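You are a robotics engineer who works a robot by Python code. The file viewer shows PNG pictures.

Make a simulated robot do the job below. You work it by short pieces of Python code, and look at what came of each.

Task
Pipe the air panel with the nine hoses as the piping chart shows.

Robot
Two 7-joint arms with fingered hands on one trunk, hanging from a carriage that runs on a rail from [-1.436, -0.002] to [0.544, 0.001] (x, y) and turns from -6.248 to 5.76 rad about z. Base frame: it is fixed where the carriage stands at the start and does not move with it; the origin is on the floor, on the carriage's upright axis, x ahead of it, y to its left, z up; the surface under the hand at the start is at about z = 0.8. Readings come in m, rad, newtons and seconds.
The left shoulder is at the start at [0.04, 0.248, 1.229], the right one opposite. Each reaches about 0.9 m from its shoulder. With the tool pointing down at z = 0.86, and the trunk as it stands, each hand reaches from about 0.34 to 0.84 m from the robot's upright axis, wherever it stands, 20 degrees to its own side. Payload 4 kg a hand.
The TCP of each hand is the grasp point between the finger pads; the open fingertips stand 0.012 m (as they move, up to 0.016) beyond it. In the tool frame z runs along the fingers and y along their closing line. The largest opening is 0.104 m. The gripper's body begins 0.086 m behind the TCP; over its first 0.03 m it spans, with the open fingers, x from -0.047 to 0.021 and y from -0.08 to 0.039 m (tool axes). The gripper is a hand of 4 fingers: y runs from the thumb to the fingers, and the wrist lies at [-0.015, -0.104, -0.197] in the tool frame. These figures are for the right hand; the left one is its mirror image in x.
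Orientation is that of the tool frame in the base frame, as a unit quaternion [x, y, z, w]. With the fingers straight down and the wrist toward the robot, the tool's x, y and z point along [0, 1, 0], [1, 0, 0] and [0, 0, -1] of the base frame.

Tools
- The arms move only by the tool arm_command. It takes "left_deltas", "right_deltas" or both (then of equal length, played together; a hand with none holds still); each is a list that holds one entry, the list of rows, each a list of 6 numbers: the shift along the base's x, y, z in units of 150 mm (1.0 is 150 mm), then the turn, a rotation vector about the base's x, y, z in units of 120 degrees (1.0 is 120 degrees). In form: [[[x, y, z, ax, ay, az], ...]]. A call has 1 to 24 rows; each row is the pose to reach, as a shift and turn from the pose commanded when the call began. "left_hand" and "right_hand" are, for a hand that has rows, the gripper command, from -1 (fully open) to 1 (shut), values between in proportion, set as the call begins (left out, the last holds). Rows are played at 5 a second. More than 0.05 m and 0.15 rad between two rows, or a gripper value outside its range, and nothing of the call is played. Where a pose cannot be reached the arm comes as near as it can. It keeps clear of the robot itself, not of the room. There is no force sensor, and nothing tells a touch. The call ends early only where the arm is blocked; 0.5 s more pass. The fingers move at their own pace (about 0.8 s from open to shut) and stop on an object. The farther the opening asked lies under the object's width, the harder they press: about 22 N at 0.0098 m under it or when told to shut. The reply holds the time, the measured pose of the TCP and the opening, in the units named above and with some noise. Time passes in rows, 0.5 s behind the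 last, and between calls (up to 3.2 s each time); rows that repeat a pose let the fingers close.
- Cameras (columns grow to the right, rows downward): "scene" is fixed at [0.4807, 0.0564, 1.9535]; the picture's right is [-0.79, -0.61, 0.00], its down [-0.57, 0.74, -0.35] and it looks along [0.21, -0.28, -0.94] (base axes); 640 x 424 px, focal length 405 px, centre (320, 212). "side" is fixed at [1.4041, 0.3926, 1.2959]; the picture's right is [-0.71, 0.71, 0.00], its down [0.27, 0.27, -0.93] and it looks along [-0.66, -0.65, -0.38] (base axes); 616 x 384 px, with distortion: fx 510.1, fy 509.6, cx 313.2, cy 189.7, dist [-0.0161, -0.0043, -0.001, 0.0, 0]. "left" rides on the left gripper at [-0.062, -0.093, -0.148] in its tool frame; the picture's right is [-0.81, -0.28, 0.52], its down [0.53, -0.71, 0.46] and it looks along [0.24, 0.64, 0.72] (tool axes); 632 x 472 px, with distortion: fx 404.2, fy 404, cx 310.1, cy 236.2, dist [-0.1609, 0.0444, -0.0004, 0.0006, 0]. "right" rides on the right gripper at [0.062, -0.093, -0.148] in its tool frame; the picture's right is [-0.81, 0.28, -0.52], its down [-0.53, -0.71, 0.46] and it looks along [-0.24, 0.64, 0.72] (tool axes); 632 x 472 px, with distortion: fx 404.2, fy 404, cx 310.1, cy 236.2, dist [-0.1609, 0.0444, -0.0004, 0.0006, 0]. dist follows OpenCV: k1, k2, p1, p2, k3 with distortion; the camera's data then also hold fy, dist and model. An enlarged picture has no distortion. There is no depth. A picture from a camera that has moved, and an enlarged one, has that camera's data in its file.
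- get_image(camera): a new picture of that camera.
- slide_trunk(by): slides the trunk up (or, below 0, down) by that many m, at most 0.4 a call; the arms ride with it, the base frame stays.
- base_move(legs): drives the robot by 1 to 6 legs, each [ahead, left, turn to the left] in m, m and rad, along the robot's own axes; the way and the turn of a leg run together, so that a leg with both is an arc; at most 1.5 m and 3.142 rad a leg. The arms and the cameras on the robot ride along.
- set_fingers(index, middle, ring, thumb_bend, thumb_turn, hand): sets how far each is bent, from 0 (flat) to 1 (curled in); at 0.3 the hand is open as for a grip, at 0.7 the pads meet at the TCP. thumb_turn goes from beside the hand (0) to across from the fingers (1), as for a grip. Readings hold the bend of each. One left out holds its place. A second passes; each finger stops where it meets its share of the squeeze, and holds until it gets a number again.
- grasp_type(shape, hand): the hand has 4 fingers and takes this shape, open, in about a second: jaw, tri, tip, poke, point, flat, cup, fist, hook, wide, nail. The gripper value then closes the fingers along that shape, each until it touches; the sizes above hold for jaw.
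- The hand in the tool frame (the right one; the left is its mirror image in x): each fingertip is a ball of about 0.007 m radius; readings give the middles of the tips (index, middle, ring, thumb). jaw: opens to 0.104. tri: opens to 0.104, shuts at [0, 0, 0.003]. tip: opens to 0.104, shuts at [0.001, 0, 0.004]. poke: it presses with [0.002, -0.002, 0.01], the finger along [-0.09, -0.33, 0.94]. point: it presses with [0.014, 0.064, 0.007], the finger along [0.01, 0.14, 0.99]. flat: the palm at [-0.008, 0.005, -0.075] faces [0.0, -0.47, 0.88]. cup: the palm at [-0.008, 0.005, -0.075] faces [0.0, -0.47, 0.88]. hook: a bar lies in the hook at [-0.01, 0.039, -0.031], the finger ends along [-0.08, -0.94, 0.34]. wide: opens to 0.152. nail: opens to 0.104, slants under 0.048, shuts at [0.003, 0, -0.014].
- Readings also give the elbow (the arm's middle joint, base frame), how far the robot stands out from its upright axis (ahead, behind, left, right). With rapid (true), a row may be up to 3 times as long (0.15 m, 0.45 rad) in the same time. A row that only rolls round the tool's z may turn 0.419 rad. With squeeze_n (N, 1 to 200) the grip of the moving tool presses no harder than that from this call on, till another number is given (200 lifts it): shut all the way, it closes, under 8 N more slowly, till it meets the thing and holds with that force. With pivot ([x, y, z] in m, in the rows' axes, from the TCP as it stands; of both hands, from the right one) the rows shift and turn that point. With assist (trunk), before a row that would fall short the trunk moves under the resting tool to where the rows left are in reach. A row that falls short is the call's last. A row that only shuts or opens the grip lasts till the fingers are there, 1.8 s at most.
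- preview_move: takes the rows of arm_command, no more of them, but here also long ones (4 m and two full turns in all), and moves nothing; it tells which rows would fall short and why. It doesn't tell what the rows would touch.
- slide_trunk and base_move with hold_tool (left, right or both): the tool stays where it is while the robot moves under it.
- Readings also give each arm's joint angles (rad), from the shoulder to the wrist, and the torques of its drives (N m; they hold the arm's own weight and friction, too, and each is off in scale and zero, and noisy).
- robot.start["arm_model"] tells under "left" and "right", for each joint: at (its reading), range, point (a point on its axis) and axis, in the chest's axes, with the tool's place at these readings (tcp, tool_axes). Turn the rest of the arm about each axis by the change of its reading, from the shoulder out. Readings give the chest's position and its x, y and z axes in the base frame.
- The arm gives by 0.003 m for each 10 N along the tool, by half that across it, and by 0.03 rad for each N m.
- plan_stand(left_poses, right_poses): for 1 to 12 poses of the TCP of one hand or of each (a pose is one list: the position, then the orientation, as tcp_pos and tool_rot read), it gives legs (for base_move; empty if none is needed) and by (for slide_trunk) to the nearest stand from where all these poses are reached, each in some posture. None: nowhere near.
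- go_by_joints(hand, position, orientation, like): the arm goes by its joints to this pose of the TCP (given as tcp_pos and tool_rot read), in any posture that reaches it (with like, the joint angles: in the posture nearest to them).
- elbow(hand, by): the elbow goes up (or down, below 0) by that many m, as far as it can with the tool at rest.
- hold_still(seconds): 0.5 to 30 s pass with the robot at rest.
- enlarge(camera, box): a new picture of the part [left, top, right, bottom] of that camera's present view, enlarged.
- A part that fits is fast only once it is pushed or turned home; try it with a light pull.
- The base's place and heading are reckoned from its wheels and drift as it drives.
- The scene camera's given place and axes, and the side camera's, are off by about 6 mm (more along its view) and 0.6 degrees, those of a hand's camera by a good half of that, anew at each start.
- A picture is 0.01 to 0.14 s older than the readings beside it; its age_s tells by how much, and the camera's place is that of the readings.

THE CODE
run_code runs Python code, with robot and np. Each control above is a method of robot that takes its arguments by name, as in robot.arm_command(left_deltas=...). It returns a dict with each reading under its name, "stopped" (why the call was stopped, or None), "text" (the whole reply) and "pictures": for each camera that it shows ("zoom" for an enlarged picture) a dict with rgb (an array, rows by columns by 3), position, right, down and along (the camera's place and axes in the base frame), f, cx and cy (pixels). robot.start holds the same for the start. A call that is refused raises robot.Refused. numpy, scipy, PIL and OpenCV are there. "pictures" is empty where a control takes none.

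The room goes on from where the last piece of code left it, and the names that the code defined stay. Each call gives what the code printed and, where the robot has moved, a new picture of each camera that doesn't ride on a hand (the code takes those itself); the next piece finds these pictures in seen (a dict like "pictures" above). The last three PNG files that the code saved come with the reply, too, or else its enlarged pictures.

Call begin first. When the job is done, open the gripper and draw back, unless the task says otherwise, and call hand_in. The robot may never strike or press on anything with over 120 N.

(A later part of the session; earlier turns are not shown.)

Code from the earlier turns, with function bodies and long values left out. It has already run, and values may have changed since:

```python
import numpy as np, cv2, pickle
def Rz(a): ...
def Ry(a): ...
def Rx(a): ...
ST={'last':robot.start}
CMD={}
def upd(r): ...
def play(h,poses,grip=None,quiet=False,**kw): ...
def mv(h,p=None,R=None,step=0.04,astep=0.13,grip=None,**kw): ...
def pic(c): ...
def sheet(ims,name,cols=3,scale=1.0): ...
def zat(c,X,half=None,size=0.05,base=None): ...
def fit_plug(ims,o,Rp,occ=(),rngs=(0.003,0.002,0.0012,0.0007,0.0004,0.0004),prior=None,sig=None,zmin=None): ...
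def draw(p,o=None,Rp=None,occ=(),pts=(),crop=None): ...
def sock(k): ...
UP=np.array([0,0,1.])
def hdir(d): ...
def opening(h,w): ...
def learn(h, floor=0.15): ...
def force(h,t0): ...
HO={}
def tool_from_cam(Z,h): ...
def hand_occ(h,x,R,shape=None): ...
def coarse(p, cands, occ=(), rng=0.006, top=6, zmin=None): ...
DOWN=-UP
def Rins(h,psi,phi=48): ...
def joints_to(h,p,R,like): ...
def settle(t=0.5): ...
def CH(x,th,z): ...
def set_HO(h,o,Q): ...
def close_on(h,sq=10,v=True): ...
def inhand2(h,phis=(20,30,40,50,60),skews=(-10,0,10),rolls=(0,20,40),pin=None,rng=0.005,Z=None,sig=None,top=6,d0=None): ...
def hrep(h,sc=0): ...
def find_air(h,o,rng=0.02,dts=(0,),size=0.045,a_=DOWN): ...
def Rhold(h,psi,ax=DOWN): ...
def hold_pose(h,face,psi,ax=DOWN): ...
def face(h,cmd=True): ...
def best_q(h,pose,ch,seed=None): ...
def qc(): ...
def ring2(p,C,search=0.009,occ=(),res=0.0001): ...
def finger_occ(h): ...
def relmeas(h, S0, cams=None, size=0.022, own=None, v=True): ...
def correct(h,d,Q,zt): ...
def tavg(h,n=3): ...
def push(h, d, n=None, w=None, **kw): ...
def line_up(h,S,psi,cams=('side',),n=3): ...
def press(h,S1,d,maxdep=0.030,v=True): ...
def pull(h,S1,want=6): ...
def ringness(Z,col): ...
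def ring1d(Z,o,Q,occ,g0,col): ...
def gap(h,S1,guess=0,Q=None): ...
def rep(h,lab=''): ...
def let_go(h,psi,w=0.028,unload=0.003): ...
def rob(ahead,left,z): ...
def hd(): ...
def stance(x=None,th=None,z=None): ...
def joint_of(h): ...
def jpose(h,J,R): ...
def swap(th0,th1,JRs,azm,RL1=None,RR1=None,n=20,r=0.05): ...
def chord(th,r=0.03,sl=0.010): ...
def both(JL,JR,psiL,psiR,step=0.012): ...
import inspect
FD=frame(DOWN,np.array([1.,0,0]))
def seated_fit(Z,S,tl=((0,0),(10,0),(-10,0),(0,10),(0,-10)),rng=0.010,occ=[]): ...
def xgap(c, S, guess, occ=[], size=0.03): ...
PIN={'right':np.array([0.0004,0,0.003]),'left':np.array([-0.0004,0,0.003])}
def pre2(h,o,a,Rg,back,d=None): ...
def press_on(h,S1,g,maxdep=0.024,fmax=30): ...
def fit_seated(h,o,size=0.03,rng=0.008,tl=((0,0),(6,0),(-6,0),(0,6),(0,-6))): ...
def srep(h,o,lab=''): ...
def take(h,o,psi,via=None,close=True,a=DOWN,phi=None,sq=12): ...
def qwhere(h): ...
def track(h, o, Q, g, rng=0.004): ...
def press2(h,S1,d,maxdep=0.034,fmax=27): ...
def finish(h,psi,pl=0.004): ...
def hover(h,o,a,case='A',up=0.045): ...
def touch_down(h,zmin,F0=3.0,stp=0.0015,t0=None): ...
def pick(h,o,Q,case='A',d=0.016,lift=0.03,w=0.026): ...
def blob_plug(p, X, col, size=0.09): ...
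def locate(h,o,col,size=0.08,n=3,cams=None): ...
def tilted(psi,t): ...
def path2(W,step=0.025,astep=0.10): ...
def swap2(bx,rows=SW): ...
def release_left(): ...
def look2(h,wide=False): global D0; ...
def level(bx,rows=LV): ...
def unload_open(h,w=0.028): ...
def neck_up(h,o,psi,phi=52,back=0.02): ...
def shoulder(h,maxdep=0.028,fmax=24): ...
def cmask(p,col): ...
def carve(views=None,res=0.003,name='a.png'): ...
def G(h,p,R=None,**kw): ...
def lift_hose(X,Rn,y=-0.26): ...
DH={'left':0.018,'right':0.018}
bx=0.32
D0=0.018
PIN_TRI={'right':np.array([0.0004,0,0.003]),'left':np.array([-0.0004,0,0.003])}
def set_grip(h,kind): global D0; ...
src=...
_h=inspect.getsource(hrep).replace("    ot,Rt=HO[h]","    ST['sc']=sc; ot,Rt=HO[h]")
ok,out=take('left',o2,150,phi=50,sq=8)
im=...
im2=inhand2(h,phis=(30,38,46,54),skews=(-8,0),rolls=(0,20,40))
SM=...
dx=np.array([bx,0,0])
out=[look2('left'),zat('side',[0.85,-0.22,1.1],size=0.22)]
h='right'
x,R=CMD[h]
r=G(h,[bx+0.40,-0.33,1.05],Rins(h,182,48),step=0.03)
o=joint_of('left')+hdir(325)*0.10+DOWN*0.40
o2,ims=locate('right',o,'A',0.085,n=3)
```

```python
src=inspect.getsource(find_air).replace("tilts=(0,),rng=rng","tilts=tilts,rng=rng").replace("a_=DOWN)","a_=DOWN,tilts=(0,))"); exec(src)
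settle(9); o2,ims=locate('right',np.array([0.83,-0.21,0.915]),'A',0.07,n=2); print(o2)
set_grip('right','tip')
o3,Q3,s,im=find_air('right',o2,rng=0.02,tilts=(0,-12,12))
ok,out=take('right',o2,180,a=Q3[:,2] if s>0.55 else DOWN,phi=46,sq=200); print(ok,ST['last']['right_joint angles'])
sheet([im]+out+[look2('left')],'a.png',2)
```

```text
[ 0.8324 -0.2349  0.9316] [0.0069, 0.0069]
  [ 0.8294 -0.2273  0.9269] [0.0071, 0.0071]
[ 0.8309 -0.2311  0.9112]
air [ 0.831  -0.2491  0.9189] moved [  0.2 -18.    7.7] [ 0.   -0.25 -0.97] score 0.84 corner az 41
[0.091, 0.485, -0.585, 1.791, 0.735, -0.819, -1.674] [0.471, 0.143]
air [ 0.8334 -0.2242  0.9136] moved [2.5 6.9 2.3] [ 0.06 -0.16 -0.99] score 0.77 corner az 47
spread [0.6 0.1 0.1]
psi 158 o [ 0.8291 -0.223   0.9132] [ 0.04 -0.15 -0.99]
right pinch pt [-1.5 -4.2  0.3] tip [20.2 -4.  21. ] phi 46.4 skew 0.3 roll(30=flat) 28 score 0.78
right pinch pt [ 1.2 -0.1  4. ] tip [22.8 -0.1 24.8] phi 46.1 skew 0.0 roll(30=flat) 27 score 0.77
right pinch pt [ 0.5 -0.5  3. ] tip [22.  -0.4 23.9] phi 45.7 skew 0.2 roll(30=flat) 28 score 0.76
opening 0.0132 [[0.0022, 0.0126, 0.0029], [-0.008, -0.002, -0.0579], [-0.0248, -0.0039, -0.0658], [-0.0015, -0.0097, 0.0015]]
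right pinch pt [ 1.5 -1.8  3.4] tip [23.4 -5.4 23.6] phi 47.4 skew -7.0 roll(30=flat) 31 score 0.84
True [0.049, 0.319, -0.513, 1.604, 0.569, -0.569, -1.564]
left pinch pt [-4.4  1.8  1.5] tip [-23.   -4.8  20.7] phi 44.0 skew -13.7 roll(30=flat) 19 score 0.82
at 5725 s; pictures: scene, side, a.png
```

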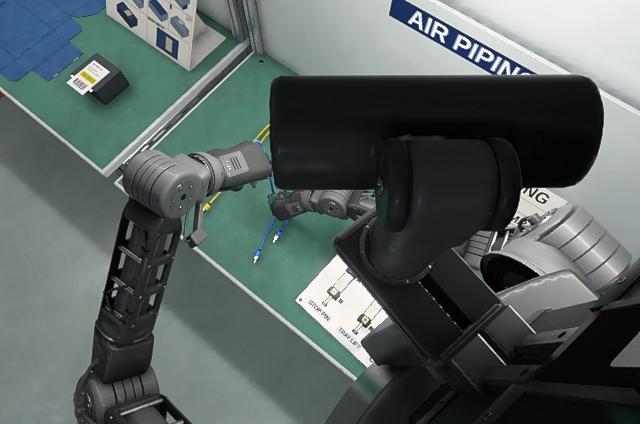

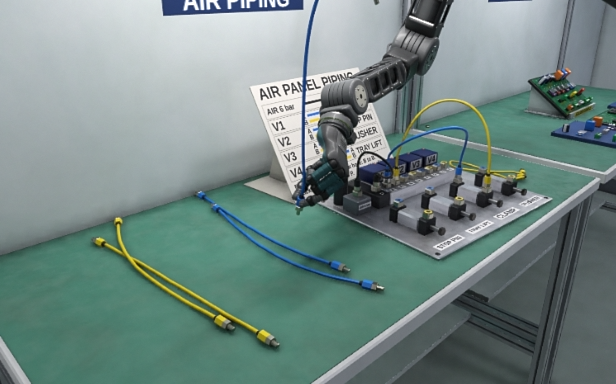

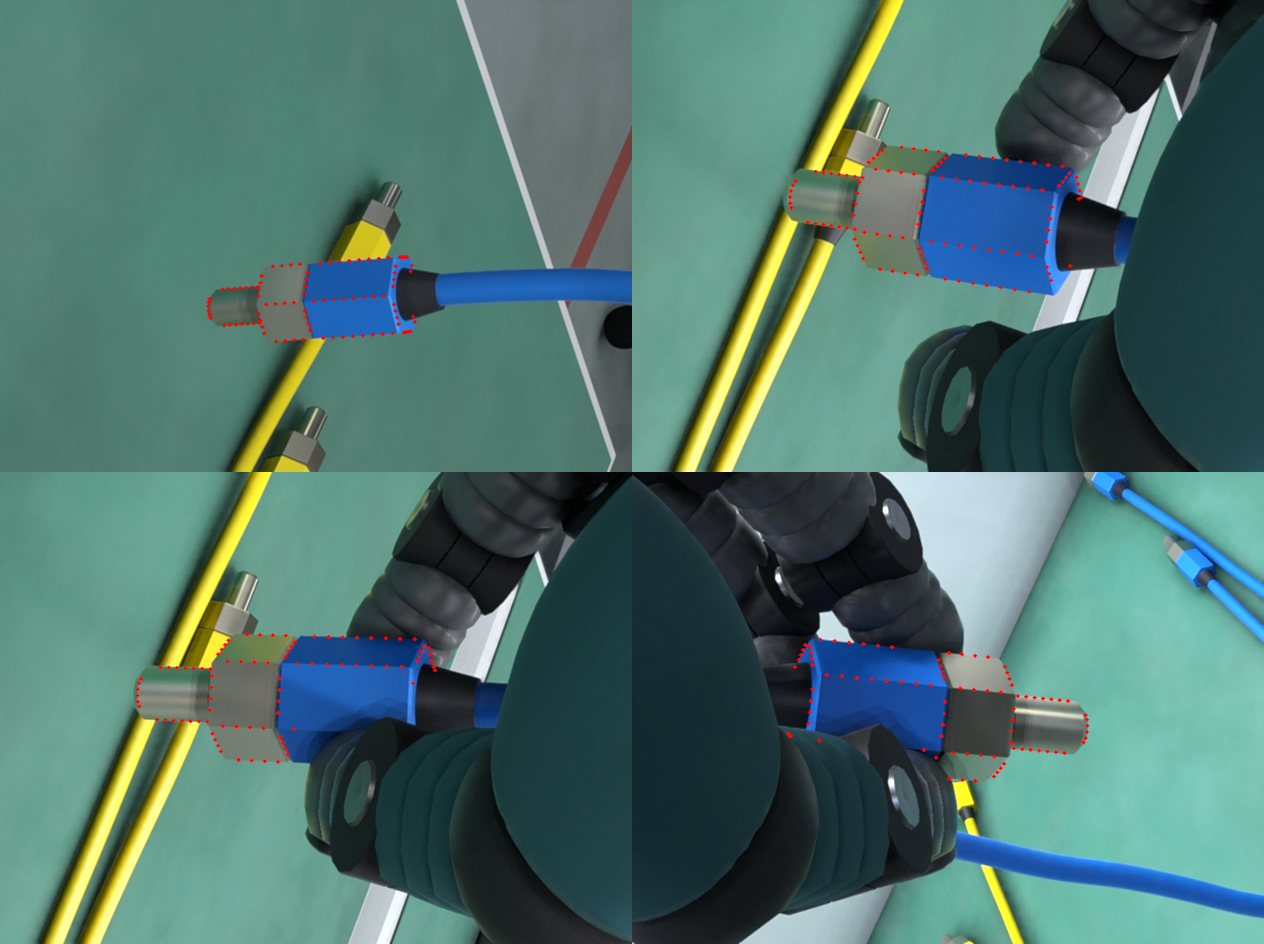

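```python
for bx_,th,z in ((-0.10,-25,1.33),(-0.05,-25,1.33),(-0.05,-32,1.33),(0.02,-25,1.33),(0.02,-15,1.33),(-0.05,-15,1.30)):
    ch=CH(bx_,th,z); print(bx_,th,z)
    for ps in (100,112,125): print('  L',ps,best_q('left',hold_pose('left',sock('SA'),ps),ch))
    for ps in (180,195): print('  R',ps,best_q('right',hold_pose('right',sock('V2A'),ps),ch),best_q('right',hold_pose('right',sock('V2A')+[0,-0.02,0.17],ps),ch)[2:])
```

```text
-0.1 -25 1.33
  L 100 ([0.94, 0.19, -0.84, 0.45, 1.98, -1.34, -2.72], np.float64(0.041), 0.28, 0.063)
  L 112 ([0.95, 0.12, -0.67, 0.27, 1.89, -1.23, -2.72], np.float64(0.0001), 0.23, 0.048)
  L 125 ([0.68, 0.27, -0.61, 0.83, 1.77, -0.93, -2.36], np.float64(0.0001), 0.64, 0.045)
  R 180 ([0.39, 0.42, -0.66, 1.41, 1.48, -0.75, -2.08], np.float64(0.0001), 0.82, 0.02) (0.77, 0.053)
  R 195 ([0.52, 0.4, -0.71, 1.21, 1.71, -0.99, -2.38], np.float64(0.0), 0.63, 0.026) (0.87, 0.048)
-0.05 -25 1.33
  L 100 ([0.88, 0.17, -0.74, 0.46, 1.88, -1.35, -2.7], np.float64(0.0001), 0.3, 0.045)
  L 112 ([0.67, 0.3, -0.68, 0.87, 1.82, -1.09, -2.44], np.float64(0.0002), 0.56, 0.047)
  L 125 ([0.52, 0.34, -0.62, 1.12, 1.68, -0.85, -2.21], np.float64(0.0), 0.74, 0.045)
  R 180 ([0.26, 0.53, -0.64, 1.59, 1.47, -0.72, -2.04], np.float64(0.0001), 0.93, 0.02) (0.6, 0.041)
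  R 195 ([0.39, 0.52, -0.68, 1.42, 1.71, -0.96, -2.33], np.float64(0.0), 0.67, 0.026) (0.77, 0.035)
-0.05 -32 1.33
  L 100 ([0.71, 0.41, -0.71, 0.8, 1.94, -1.26, -2.57], np.float64(0.0), 0.43, 0.045)
  L 112 ([0.56, 0.48, -0.65, 1.07, 1.9, -1.02, -2.39], np.float64(0.0), 0.61, 0.047)
  L 125 ([0.41, 0.5, -0.57, 1.27, 1.74, -0.77, -2.16], np.float64(0.0001), 0.84, 0.045)
  R 180 ([0.36, 0.4, -0.72, 1.47, 1.46, -0.78, -2.09], np.float64(0.0), 0.8, 0.02) (0.71, 0.064)
  R 195 ([0.49, 0.37, -0.75, 1.29, 1.67, -1.03, -2.37], np.float64(0.0001), 0.64, 0.026) (0.83, 0.058)
0.02 -25 1.33
  L 100 ([0.61, 0.33, -0.73, 1.03, 1.81, -1.2, -2.45], np.float64(0.0), 0.55, 0.045)
  L 112 ([0.48, 0.38, -0.68, 1.24, 1.73, -0.98, -2.27], np.float64(0.0), 0.73, 0.047)
  L 125 ([0.35, 0.4, -0.64, 1.41, 1.55, -0.76, -2.04], np.float64(0.0002), 0.8, 0.045)
  R 180 ([0.07, 0.67, -0.58, 1.79, 1.49, -0.66, -2.04], np.float64(0.0001), 0.72, 0.02) (0.38, 0.025)
  R 195 ([0.2, 0.67, -0.62, 1.65, 1.72, -0.92, -2.32], np.float64(0.0), 0.68, 0.026) (0.54, 0.02)
0.02 -15 1.33
  L 100 ([0.77, 0.07, -0.79, 0.7, 1.77, -1.29, -2.57], np.float64(0.0), 0.44, 0.045)
  L 112 ([0.62, 0.16, -0.76, 1.0, 1.69, -1.07, -2.35], np.float64(0.0), 0.56, 0.047)
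  L 125 ([0.48, 0.21, -0.73, 1.21, 1.53, -0.84, -2.13], np.float64(0.0), 0.61, 0.045)
  R 180 ([-0.17, 0.83, -0.43, 1.91, 1.57, -0.5, -2.04], np.float64(0.0), 0.6, 0.02) (0.25, -0.016)
  R 195 ([-0.04, 0.84, -0.46, 1.78, 1.83, -0.78, -2.35], np.float64(0.0), 0.65, 0.026) (0.4, -0.013)
-0.05 -15 1.3
  L 100 ([0.94, 0.02, -0.82, 0.49, 1.85, -1.35, -2.62], np.float64(0.0233), 0.38, 0.055)
  L 112 ([0.84, 0.05, -0.72, 0.62, 1.75, -1.18, -2.49], np.float64(0.0), 0.45, 0.047)
  L 125 ([0.67, 0.14, -0.68, 0.97, 1.61, -0.94, -2.21], np.float64(0.0), 0.54, 0.045)
  R 180 ([0.06, 0.73, -0.47, 1.81, 1.46, -0.63, -1.89], np.float64(0.0), 0.7, 0.02) (0.41, 0.002)
  R 195 ([0.2, 0.75, -0.53, 1.66, 1.76, -0.86, -2.23], np.float64(0.0), 0.77, 0.026) (0.57, 0.002)
at 5725 s; pictures: none, as the robot has not moved
```

```python
def level2(bx,rows):
    dx=np.array([bx,0,0]); return path2([(jpose('left',dx+JL,Rhold('left',pl,tilted(pl,tl_))),jpose('right',dx+JR,Rhold('right',pr,tilted(pr,t)))) for JL,pl,tl_,JR,pr,t in rows],step=0.02,astep=0.08)
r=level2(bx,[([0.49,-0.07,1.26],140,12,[0.52,-0.25,1.02],175,0),([0.55,-0.01,1.20],134,4,[0.51,-0.22,1.09],188,0),([0.60,0.015,1.16],128,0,[0.497,-0.175,1.15],198,0)])
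print(r['left_joint angles'],r['right_joint angles'],r['right_elbow'])
out=[look2('left'),look2('right'),zat('side',[0.85,-0.1,1.15],size=0.2)]
stance(None,-32); print(joint_of('left'),joint_of('right'),ST['last']['right_elbow'],qwhere('right')[:1])
sheet(out,'a.png',2)
```

```text
[0.443, 0.609, -0.38, 1.567, 1.709, -1.185, -1.96] [0.344, 0.574, -0.539, 1.88, 1.384, -0.983, -1.744] [0.3809, -0.4377, 1.1992]
left pinch pt [-5.2  1.5  1.2] tip [-22.4  -5.   21.6] phi 40.2 skew -13.7 roll(30=flat) 17 score 0.78
right pinch pt [ 2.7 -1.6  3.5] tip [25.2 -1.6 23.4] phi 48.6 skew 0.0 roll(30=flat) 26 score 0.78
stance [0.3257, 0.0023, -0.559] 1.4545 [0.361, 0.144]
[ 0.8953 -0.1703  1.16  ] [ 0.7353 -0.3238  1.1488] [0.2417, -0.4317, 1.1973] [(0.144, [0.242, -0.432, 1.199], 0.06, 2)]
at 5730 s; pictures: scene, side, a.png
```

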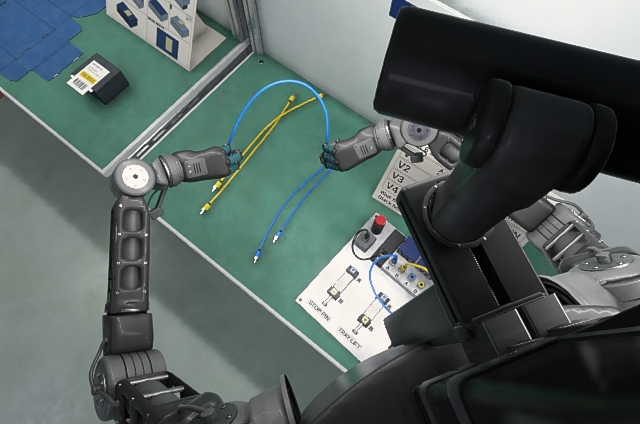

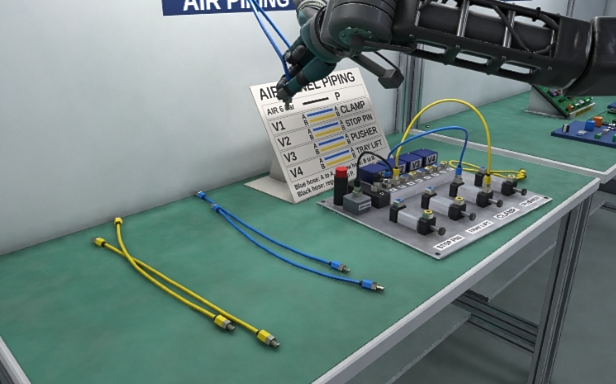

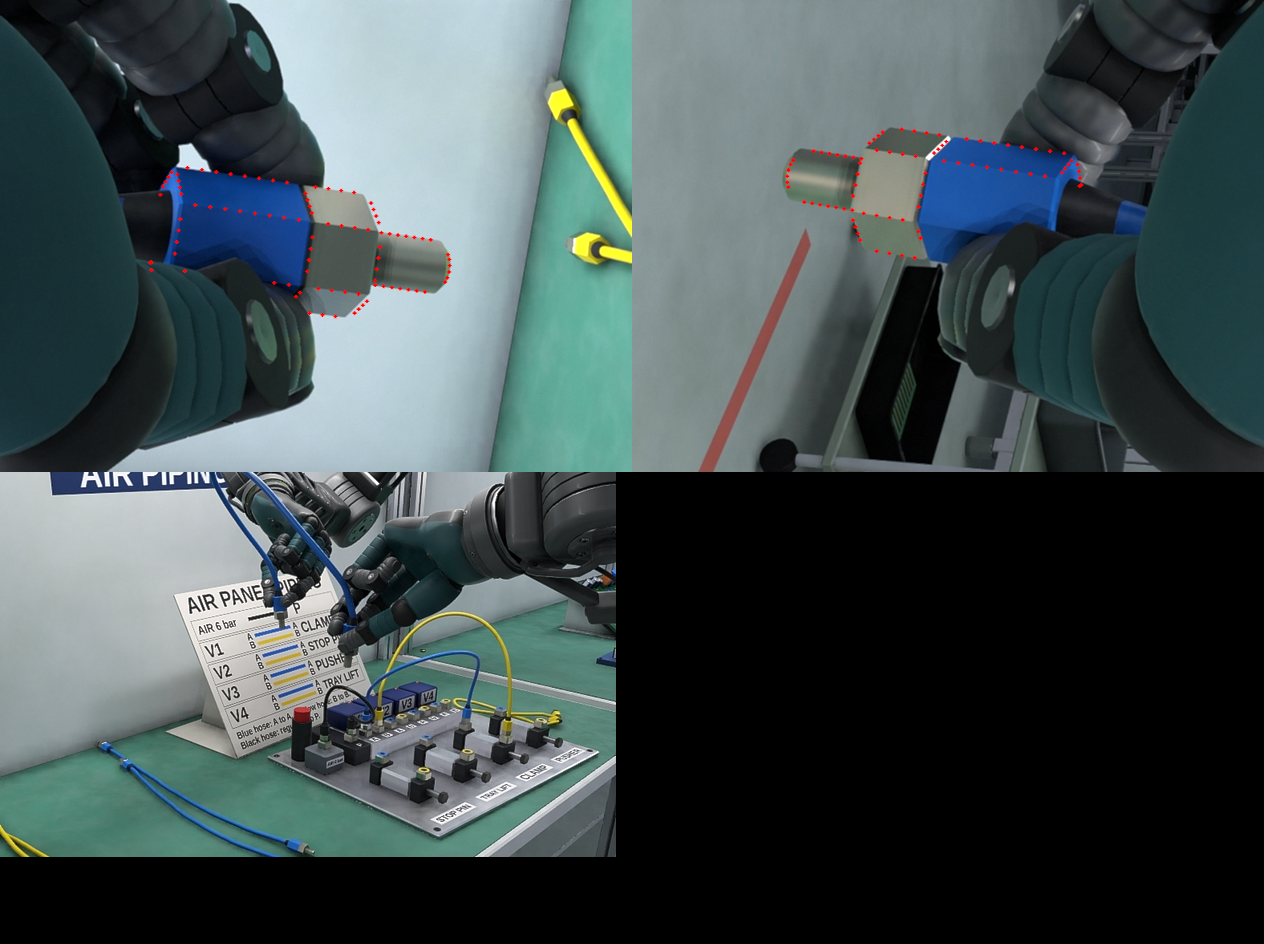

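```python
stance(-0.05); S=sock('SA')+[0.002,0.002,0]
both([0.565,-0.20,1.16],[0.37,-0.335,1.15],108,182)
stance(None,None,1.33); print(qwhere('right')[:1])
h='left'; D0=DH[h]
both(S+[0.006,0,0.05+0.033],[0.37,-0.335,1.02],108,182); settle(0.5); learn(h); print(ST['last']['left_joint angles'])
sheet([look2(h),zat('side',[0.47,-0.24,0.96],size=0.15),zat('scene',[0.47,-0.24,0.95],size=0.17),pic('right')],'a.png',2)
```

```text
stance [-0.0555, 0.0004, -0.562] 1.4545 [0.311, 0.071]
stance [-0.0555, 0.0004, -0.562] 1.3295 [0.193, 0.057]
[(0.057, [-0.113, -0.443, 1.088], 0.06, 2)]
[0.593, 0.421, -0.461, 1.08, 1.677, -1.234, -2.229]
left pinch pt [-4.9  1.6  1.1] tip [-21.9  -4.6  21.9] phi 39.4 skew -12.9 roll(30=flat) 16 score 0.81
at 5741 s; pictures: scene, side, a.png
```

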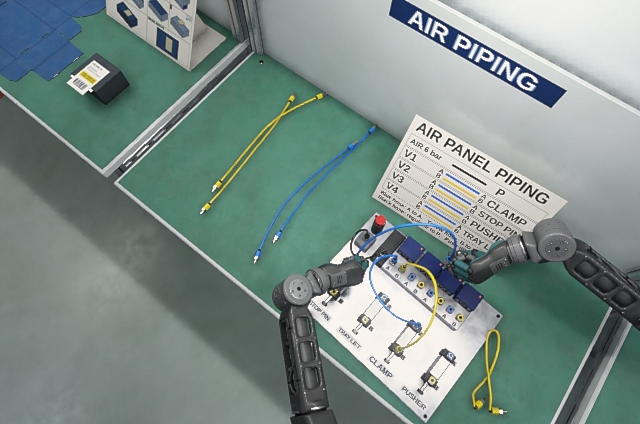

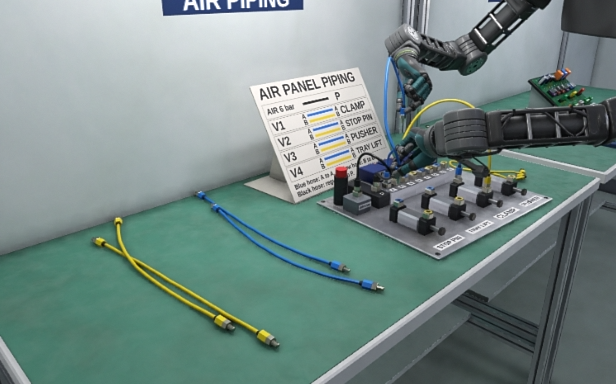

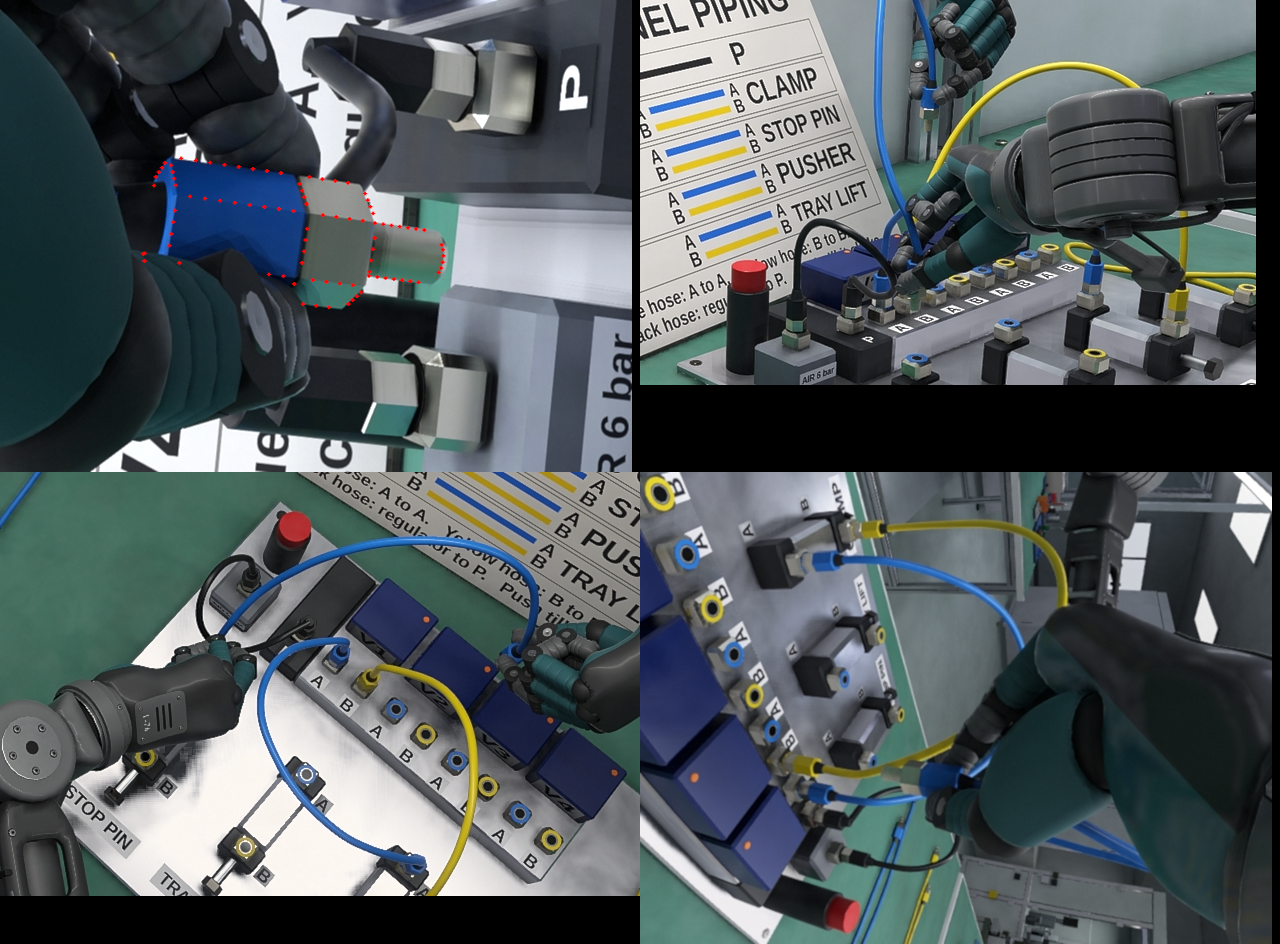

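```python
def plug_in(h,k,psi,off=(0.002,0.002,0),cams=None):
    global D0
    D0=DH[h]; other='left' if h=='right' else 'right'; S=sock(k)+off
    d,S1,Q,ims=line_up(h,S,psi,cams=cams or ('side',other)); print('socket off',np.round((S1-sock(k))*1000,1)); st='not aligned'; im2=[]
    if np.hypot(*d[:2])<0.0011 and d[2]<0.0055: st,im2=press2(h,S1,d)
    sheet((ims+[ims[0]]*3)[:3]+im2[-3:],'a.png',3,scale=0.85); return st,S1,d
st,S1,d=plug_in('left','SA',108)
```

```text
left pinch pt [-4.8  1.8  1.5] tip [-21.9  -4.4  22.1] phi 39.9 skew -13.1 roll(30=flat) 16 score 0.8
 own d [ 0.3 -0.3  8.2] ring 0.99 0.985 tilt [-0.2  0.3]
  side d [-1.3 -1.5  6.9] ring 0.91 plug 0.66 
  right d [ 2.8 -7.6  3.4] ring 0.86 plug 0.2 NOT USED
 fused d [ 0.4 -0.4  7.9] n 2
left pinch pt [-4.4  2.2  1.8] tip [-22.3  -4.8  21.5] phi 42.3 skew -14.7 roll(30=flat) 17 score 0.77
 own d [0.  1.4 3.9] ring 0.97 0.992 tilt [0.1 3.1]
  side d [-0.3  0.   3.5] ring 0.85 plug 0.78 
  right d [-0.4  0.3  3.5] ring 0.77 plug 0.36 
 fused d [-0.1  0.4  3.5] n 3
left pinch pt [-4.8  1.8  1.4] tip [-22.   -4.5  21.9] phi 40.0 skew -13.2 roll(30=flat) 16 score 0.79
 own d [0.2 0.1 3.1] ring 0.95 1.003 tilt [-0.1 -2.6]
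  side d [0.3 0.7 3.5] ring 0.81 plug 0.73 
  right d [-1.6  3.   4. ] ring 0.78 plug 0.35 NOT USED
 fused d [0.2 0.5 3.4] n 2
left pinch pt [-4.9  1.9  1.5] tip [-22.1  -4.8  21.9] phi 40.1 skew -14.2 roll(30=flat) 15 score 0.77
 own d [0.4 0.4 3.1] ring 0.98 0.999 tilt [1.  0.7]
  side d [0.5 0.3 3. ] ring 0.82 plug 0.64 
  right d [0.1 0.4 2.8] ring 0.75 plug 0.37 
 fused d [0.3 0.3 2.9] n 3
socket off [2.  1.9 0. ]
in 5 F [-0.7 -1.1  2.7] moved [ 0.6 -0.3 -3.3] gap 9.6 0.78 0.77 tilt [0.6 0. ] slip -0.5
in 9 F [-3.2  0.3  9.1] moved [ 2.5 -3.8 -4.3] gap 8.7 0.51 0.3 tilt [2.5 0.9] slip -0.7
unsure
at 5765 s; pictures: scene, side, a.png
```

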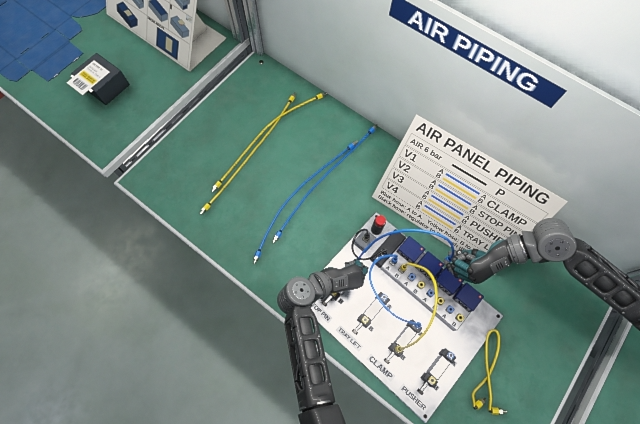

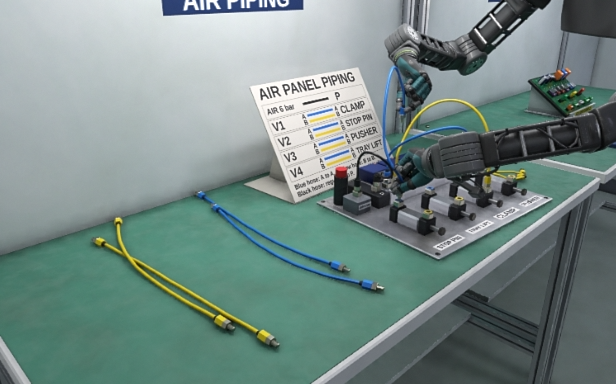

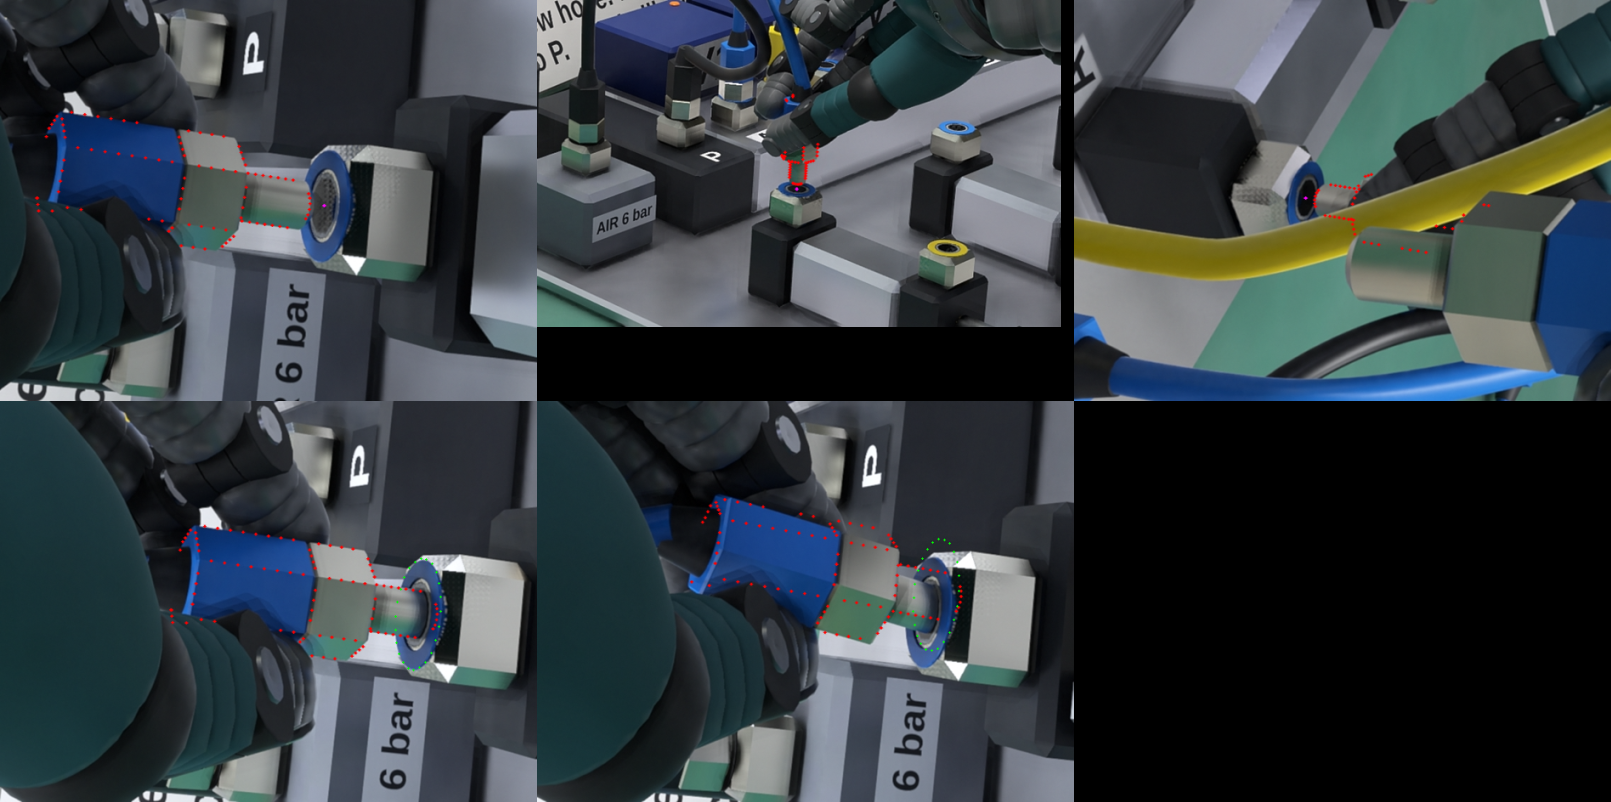

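```python
push(h,UP*0.0015,n=1,left_hand=1.0,squeeze_n=7); print(ST['last']['left_fingertips'],force(h,ST['t00']))
def lean(h,S1,g,cams=('side',),T=(-18,-9,0,9,18)):
    # pose of a plug whose stem is in the socket, any lean; own camera first, then all together
    Z=zat(h,S1+UP*0.02,size=0.028); x,R=tool_from_cam(Z,h); occ=hand_occ(h,x,R); C=[]; tip=S1+DOWN*(0.012-g)
    for tx in T:
        for ty in T:
            for r_ in (0,20,40): Q=Rx(tx)@Ry(ty)@FD@Rz(r_); C.append((S1-Q[:,2]*g,Q))
    zm=S1[2]+0.001
    o,Q,s=max([fit_plug([Z],o_,Q_,occ,rngs=(0.0015,0.001,0.0007,0.0004,0.0004),sig=[0.002]*3+[0.15]*3,zmin=zm) for s_,o_,Q_ in coarse(Z,C,occ,0.004,6,zm)],key=lambda r:r[2])
    g1,sc=ring1d(Z,o,Q,occ,g,ST['col']); print(' own: gap',round(g1*1000,1),round(s,2),round(sc,2),'tilt',np.round(np.degrees(Q[:2,2]),1))
    HO[h]=(R.T@(o-x),R.T@Q); hrep(h,s); ST['plug']=(o,Q,g1)
    return o,Q,g1,[draw(Z,o,Q,occ)]+[zat(c,S1+UP*0.02,size=0.03) for c in cams]
o,Q,g,ims=lean(h,S1,0.009); sheet(ims,'a.png',2)
```

```text
[[-0.0081, 0.0131, 0.0047], [0.009, 0.0037, 0.0019], [0.0242, -0.0045, -0.0661], [0.0014, -0.0033, 0.0017]] [ 0.0235 -3.0978  4.8585]
 own: gap 8.2 0.89 0.65 tilt [ 8.4 -0.8]
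left pinch pt [-9.   3.3 -2.4] tip [-23.8  -5.9  18.8] phi 34.9 skew -19.7 roll(30=flat) 44 score 0.89
at 5765 s; pictures: scene, side, a.png
```

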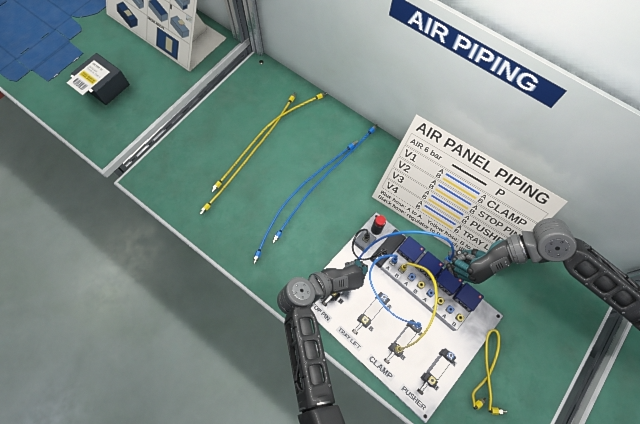

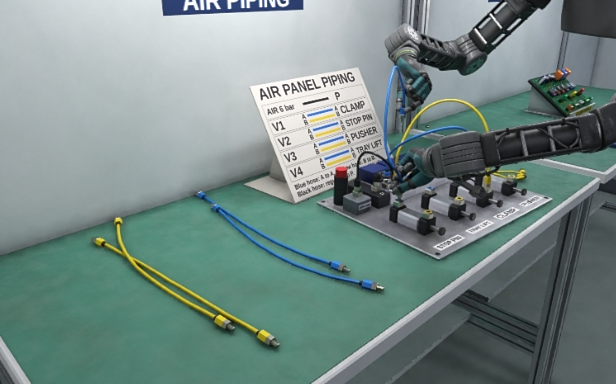

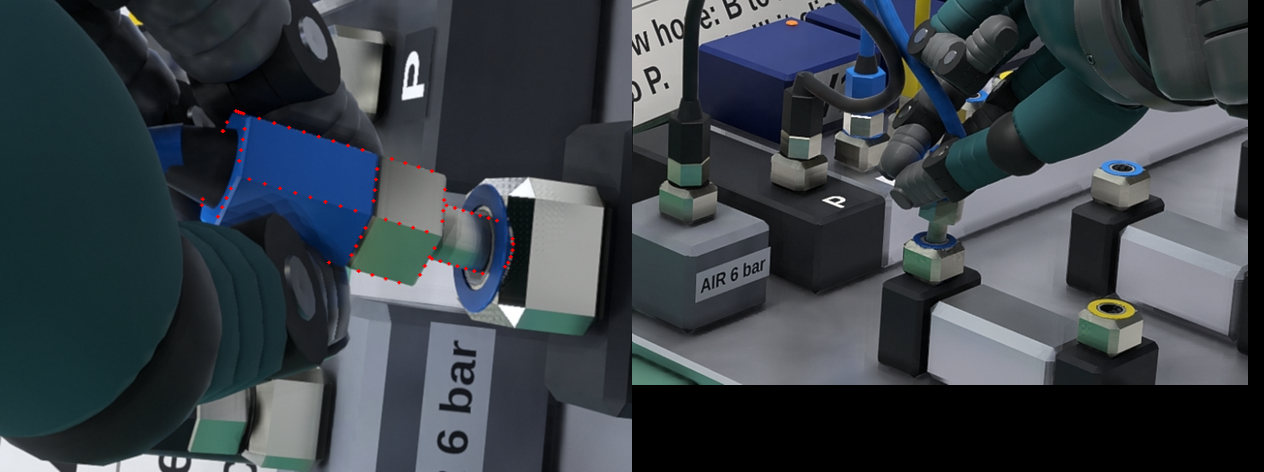

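```python
out=[]
for i in range(3):
    tl=np.degrees(Q[:2,2]); push(h,np.r_[tl*0.0004,-0.0015 if i==0 else -0.003]); F=force(h,ST['t00']); print('F',np.round(F,1),ST['last']['left_fingertips'])
    o,Q,g,ims=lean(h,S1,g-0.001,T=(-8,0,8)); out+=ims
    if g<0.0058 or ST['last']['left_fingertips'][0][1]<0.009: break
sheet(out[-4:],'a.png',2)
```

```text
F [-1.9 -1.1  5.3] [[-0.0081, 0.0131, 0.0047], [0.0092, 0.0054, 0.002], [0.0242, -0.0045, -0.0661], [0.0007, -0.0039, 0.0022]]
 own: gap 6.7 0.87 0.7 tilt [ 0.5 -1.5]
left pinch pt [-9.3  3.2 -3. ] tip [-26.1  -2.9  17.9] phi 38.9 skew -12.9 roll(30=flat) 48 score 0.87
F [-2.7 -0.4  7.4] [[-0.0081, 0.0131, 0.0047], [0.0092, 0.0054, 0.002], [0.0242, -0.0045, -0.0661], [-0.0005, -0.0032, 0.0023]]
 own: gap 5.9 0.86 0.69 tilt [-1.8 -0.5]
left pinch pt [-9.2  3.3 -3.3] tip [-26.9  -2.1  17. ] phi 41.0 skew -11.5 roll(30=flat) 50 score 0.86
F [-1.1 -0.9  8.9] [[-0.0084, 0.0117, 0.0046], [0.0092, 0.0054, 0.002], [0.0242, -0.0045, -0.0661], [0.0009, -0.003, 0.0023]]
 own: gap 5.4 0.89 0.68 tilt [ 0.8 -1.9]
left pinch pt [-9.2  3.1 -6.3] tip [-25.9  -3.   14.7] phi 38.5 skew -12.9 roll(30=flat) 50 score 0.89
at 5769 s; pictures: scene, side, a.png
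```

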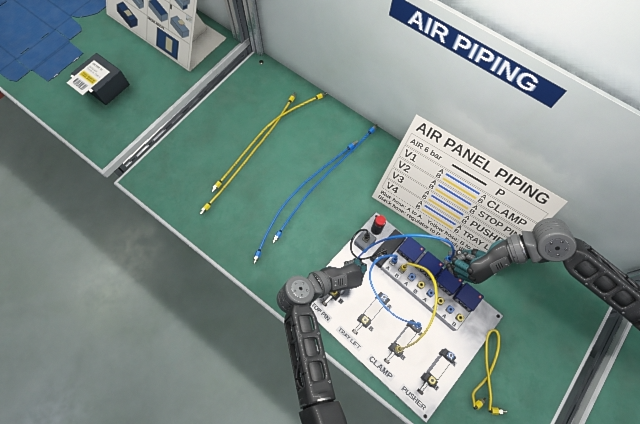

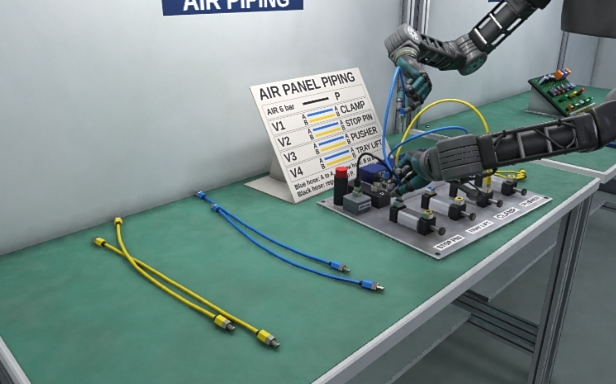

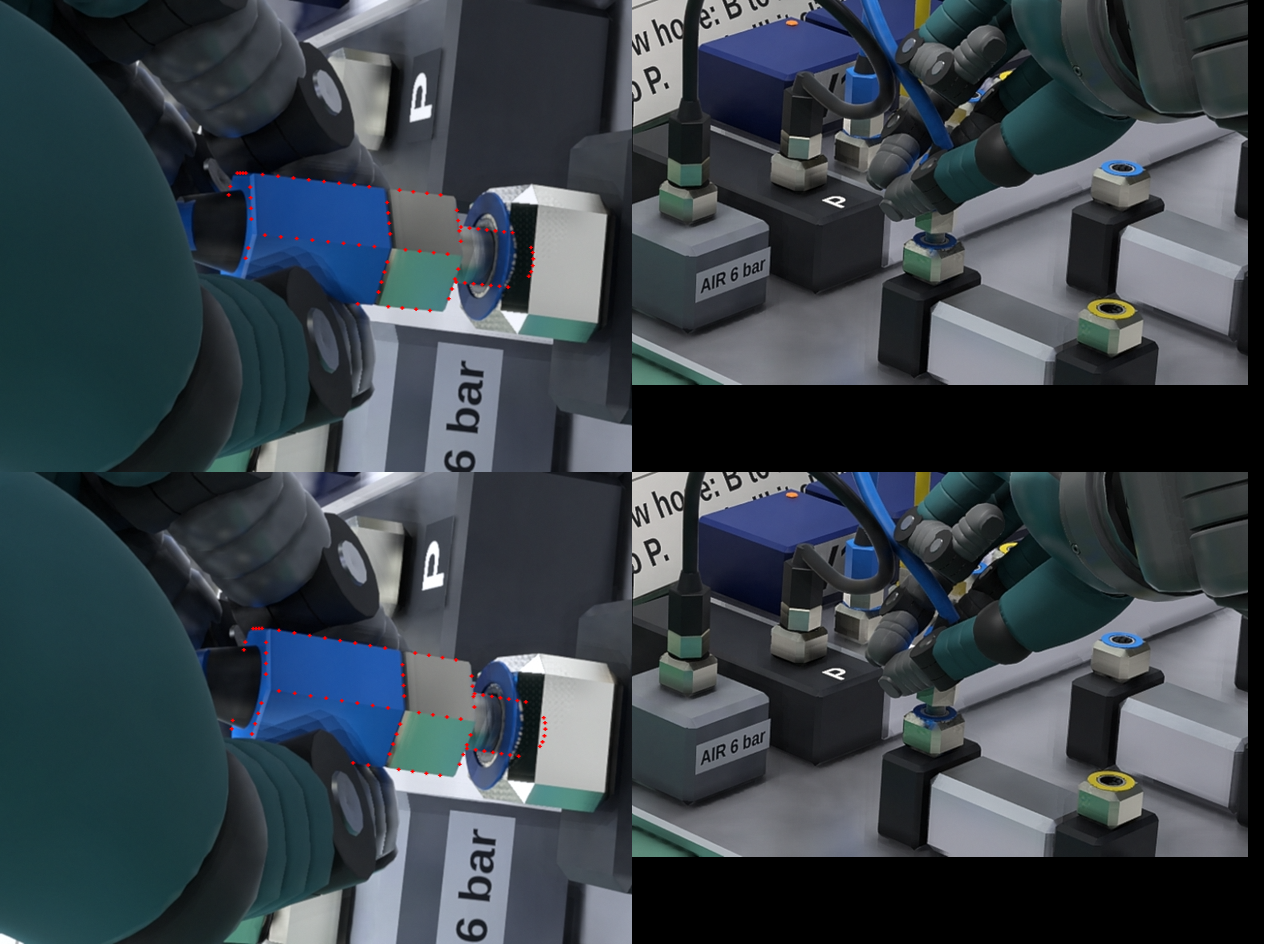

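```python
exec(inspect.getsource(neck_up).replace("[0,-0.001,0]","[0,-0.0015 if h=='right' else 0.0,0]"))
def to_shoulder(h,psi,shape=True):
    o=ST['plug'][0]; unload_open(h); x,R=CMD[h]
    if shape:
        mv(h,x+hdir(psi)*0.015+UP*0.012,step=0.005); mv(h,x+hdir(psi)*0.055+UP*0.045,step=0.01)
        upd(robot.grasp_type(shape='tip',hand=h)); play(h,[CMD[h]]*4,grip=opening(h,0.026))
    return neck_up(h,o,psi,back=0.02 if shape else 0.004)
im=to_shoulder(h,108); st,ims=shoulder(h,fmax=32)
sheet([im]+ims[-2:]+[zat('side',S1+UP*0.03,size=0.04)],'a.png',2)
```

```text
plug [ 0.546  -0.2019  0.8614] tilt [1.4 0.9] 0.78 gap 5.7 0.85 neck in tool [ 2.4 -0.1 23.3]
 plug [ 0.5464 -0.2026  0.8594] tilt [1.2 0.9] 0.85 gap 5.8 0.82 neck in tool [-0.3 -0.3  2.3]
in 7 F [-3.1  3.3 10.2] moved [ 0.8 -0.4 -2.2] gap 5.4 0.84 0.81 tilt [ 2.1 -0.6] neck [ 0.   0.2 -0. ] spread 13.0
in 10 F [-4.3  3.4 15.3] moved [ 0.5 -2.8 -4.3] gap 4.1 0.85 0.8 tilt [2.4 1.3] neck [ 0.1  0.7 -0.6] spread 15.5
in 14 F [-5.7  1.7 18.9] moved [ 1.3 -2.1 -3.8] gap 3.4 0.84 0.79 tilt [ 2.5 -2.7] neck [-1.9  0.1 -3.8] spread 10.9
in 17 F [-5.1 -0.3 21.5] moved [ 1.5 -2.5 -6.8] gap 1.8 0.86 0.79 tilt [ 2.1 -3.2] neck [-2.  -0.  -4.6] spread 10.9
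in 20 F [-8.7  3.3 27.8] moved [ 2.7 -1.6 -7.9] gap 0.2 0.85 0.75 tilt [ 1.  -2.8] neck [-1.9  0.8 -3.9] spread 9.8
in 24 F [-8.8  2.8 34.2] moved [ 3.5 -2.5 -9.2] gap 0.1 0.85 0.78 tilt [ 0.6 -2.1] neck [-1.8  0.5 -4.8] spread 9.8
home
at 5793 s; pictures: scene, side, a.png
```

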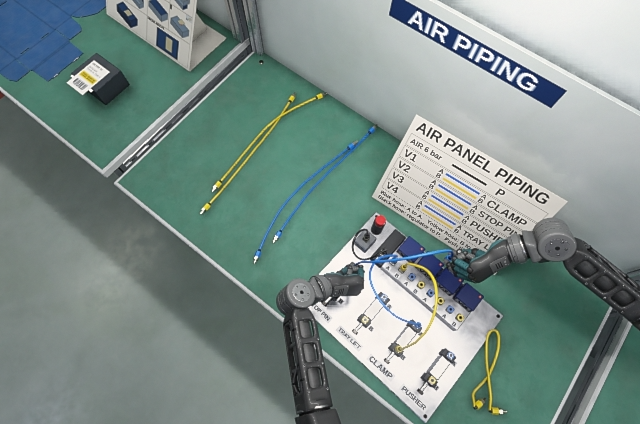

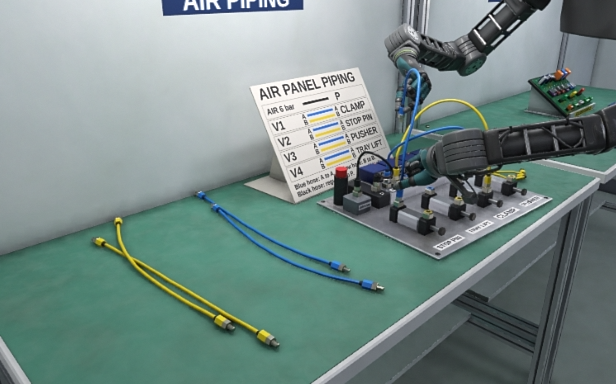

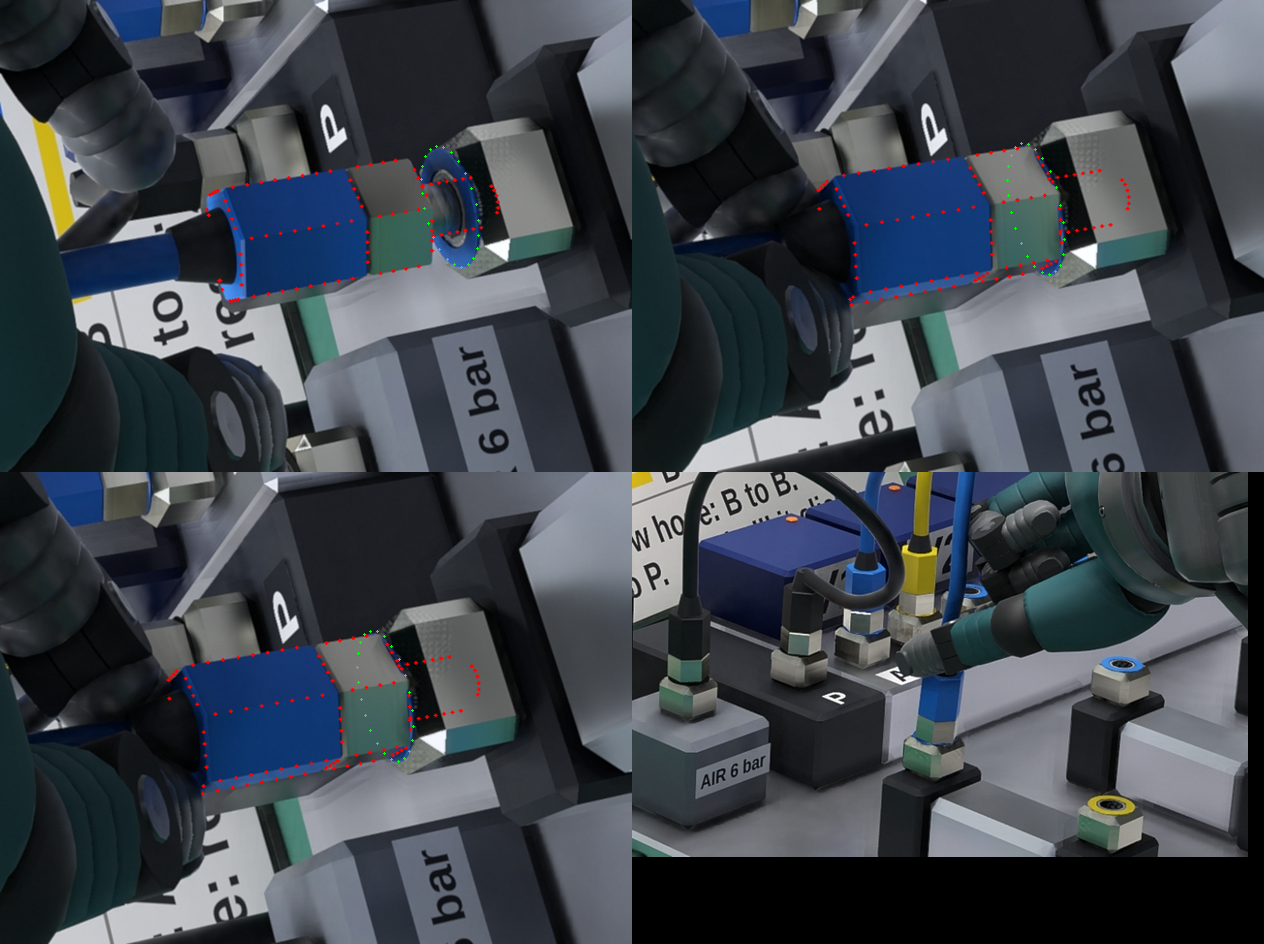

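```python
ok,ims=finish('left',108,pl=0.003); x,R=CMD['left']
G('left',[0.50,-0.08,1.0],step=0.02); G('left',[0.42,-0.04,1.04],Rins('left',130,48),step=0.02)
h='right'; D0=DH[h]; out=ims[-1:]+[look2(h)]; S=sock('V2A')+[0.002,0.002,0]
G(h,*jpose(h,[0.365,-0.315,0.955],Rhold(h,182)),step=0.012); G(h,*hold_pose(h,S+UP*0.045,182),step=0.008); settle(0.5); learn(h); print(qwhere(h)[:2])
out+=[look2(h),zat('side',[0.45,-0.26,0.96],size=0.13),zat('scene',[0.45,-0.24,0.95],size=0.17),pic('left')]
sheet(out,'a.png',3,scale=0.85)
```

```text
pull F [ 0.4 -2.1 -1.1] gap 0.2 0.84 0.79 tilt [ 1.1 -2.1]
free gap 0.9 0.8 0.8 tilt [ 0.3 -3.5]
right pinch pt [ 2.2 -2.4  2.6] tip [24.5 -3.8 22.6] phi 48.0 skew -2.7 roll(30=flat) 28 score 0.81
[(0.072, [0.256, -0.379, 0.969], 0.025, 6), (0.106, [-0.082, -0.395, 1.058], 0.06, 2)]
right pinch pt [ 0.3 -1.9  4.3] tip [22.7 -7.8 23.3] phi 49.6 skew -11.4 roll(30=flat) 33 score 0.8
at 5811 s; pictures: scene, side, a.png
```

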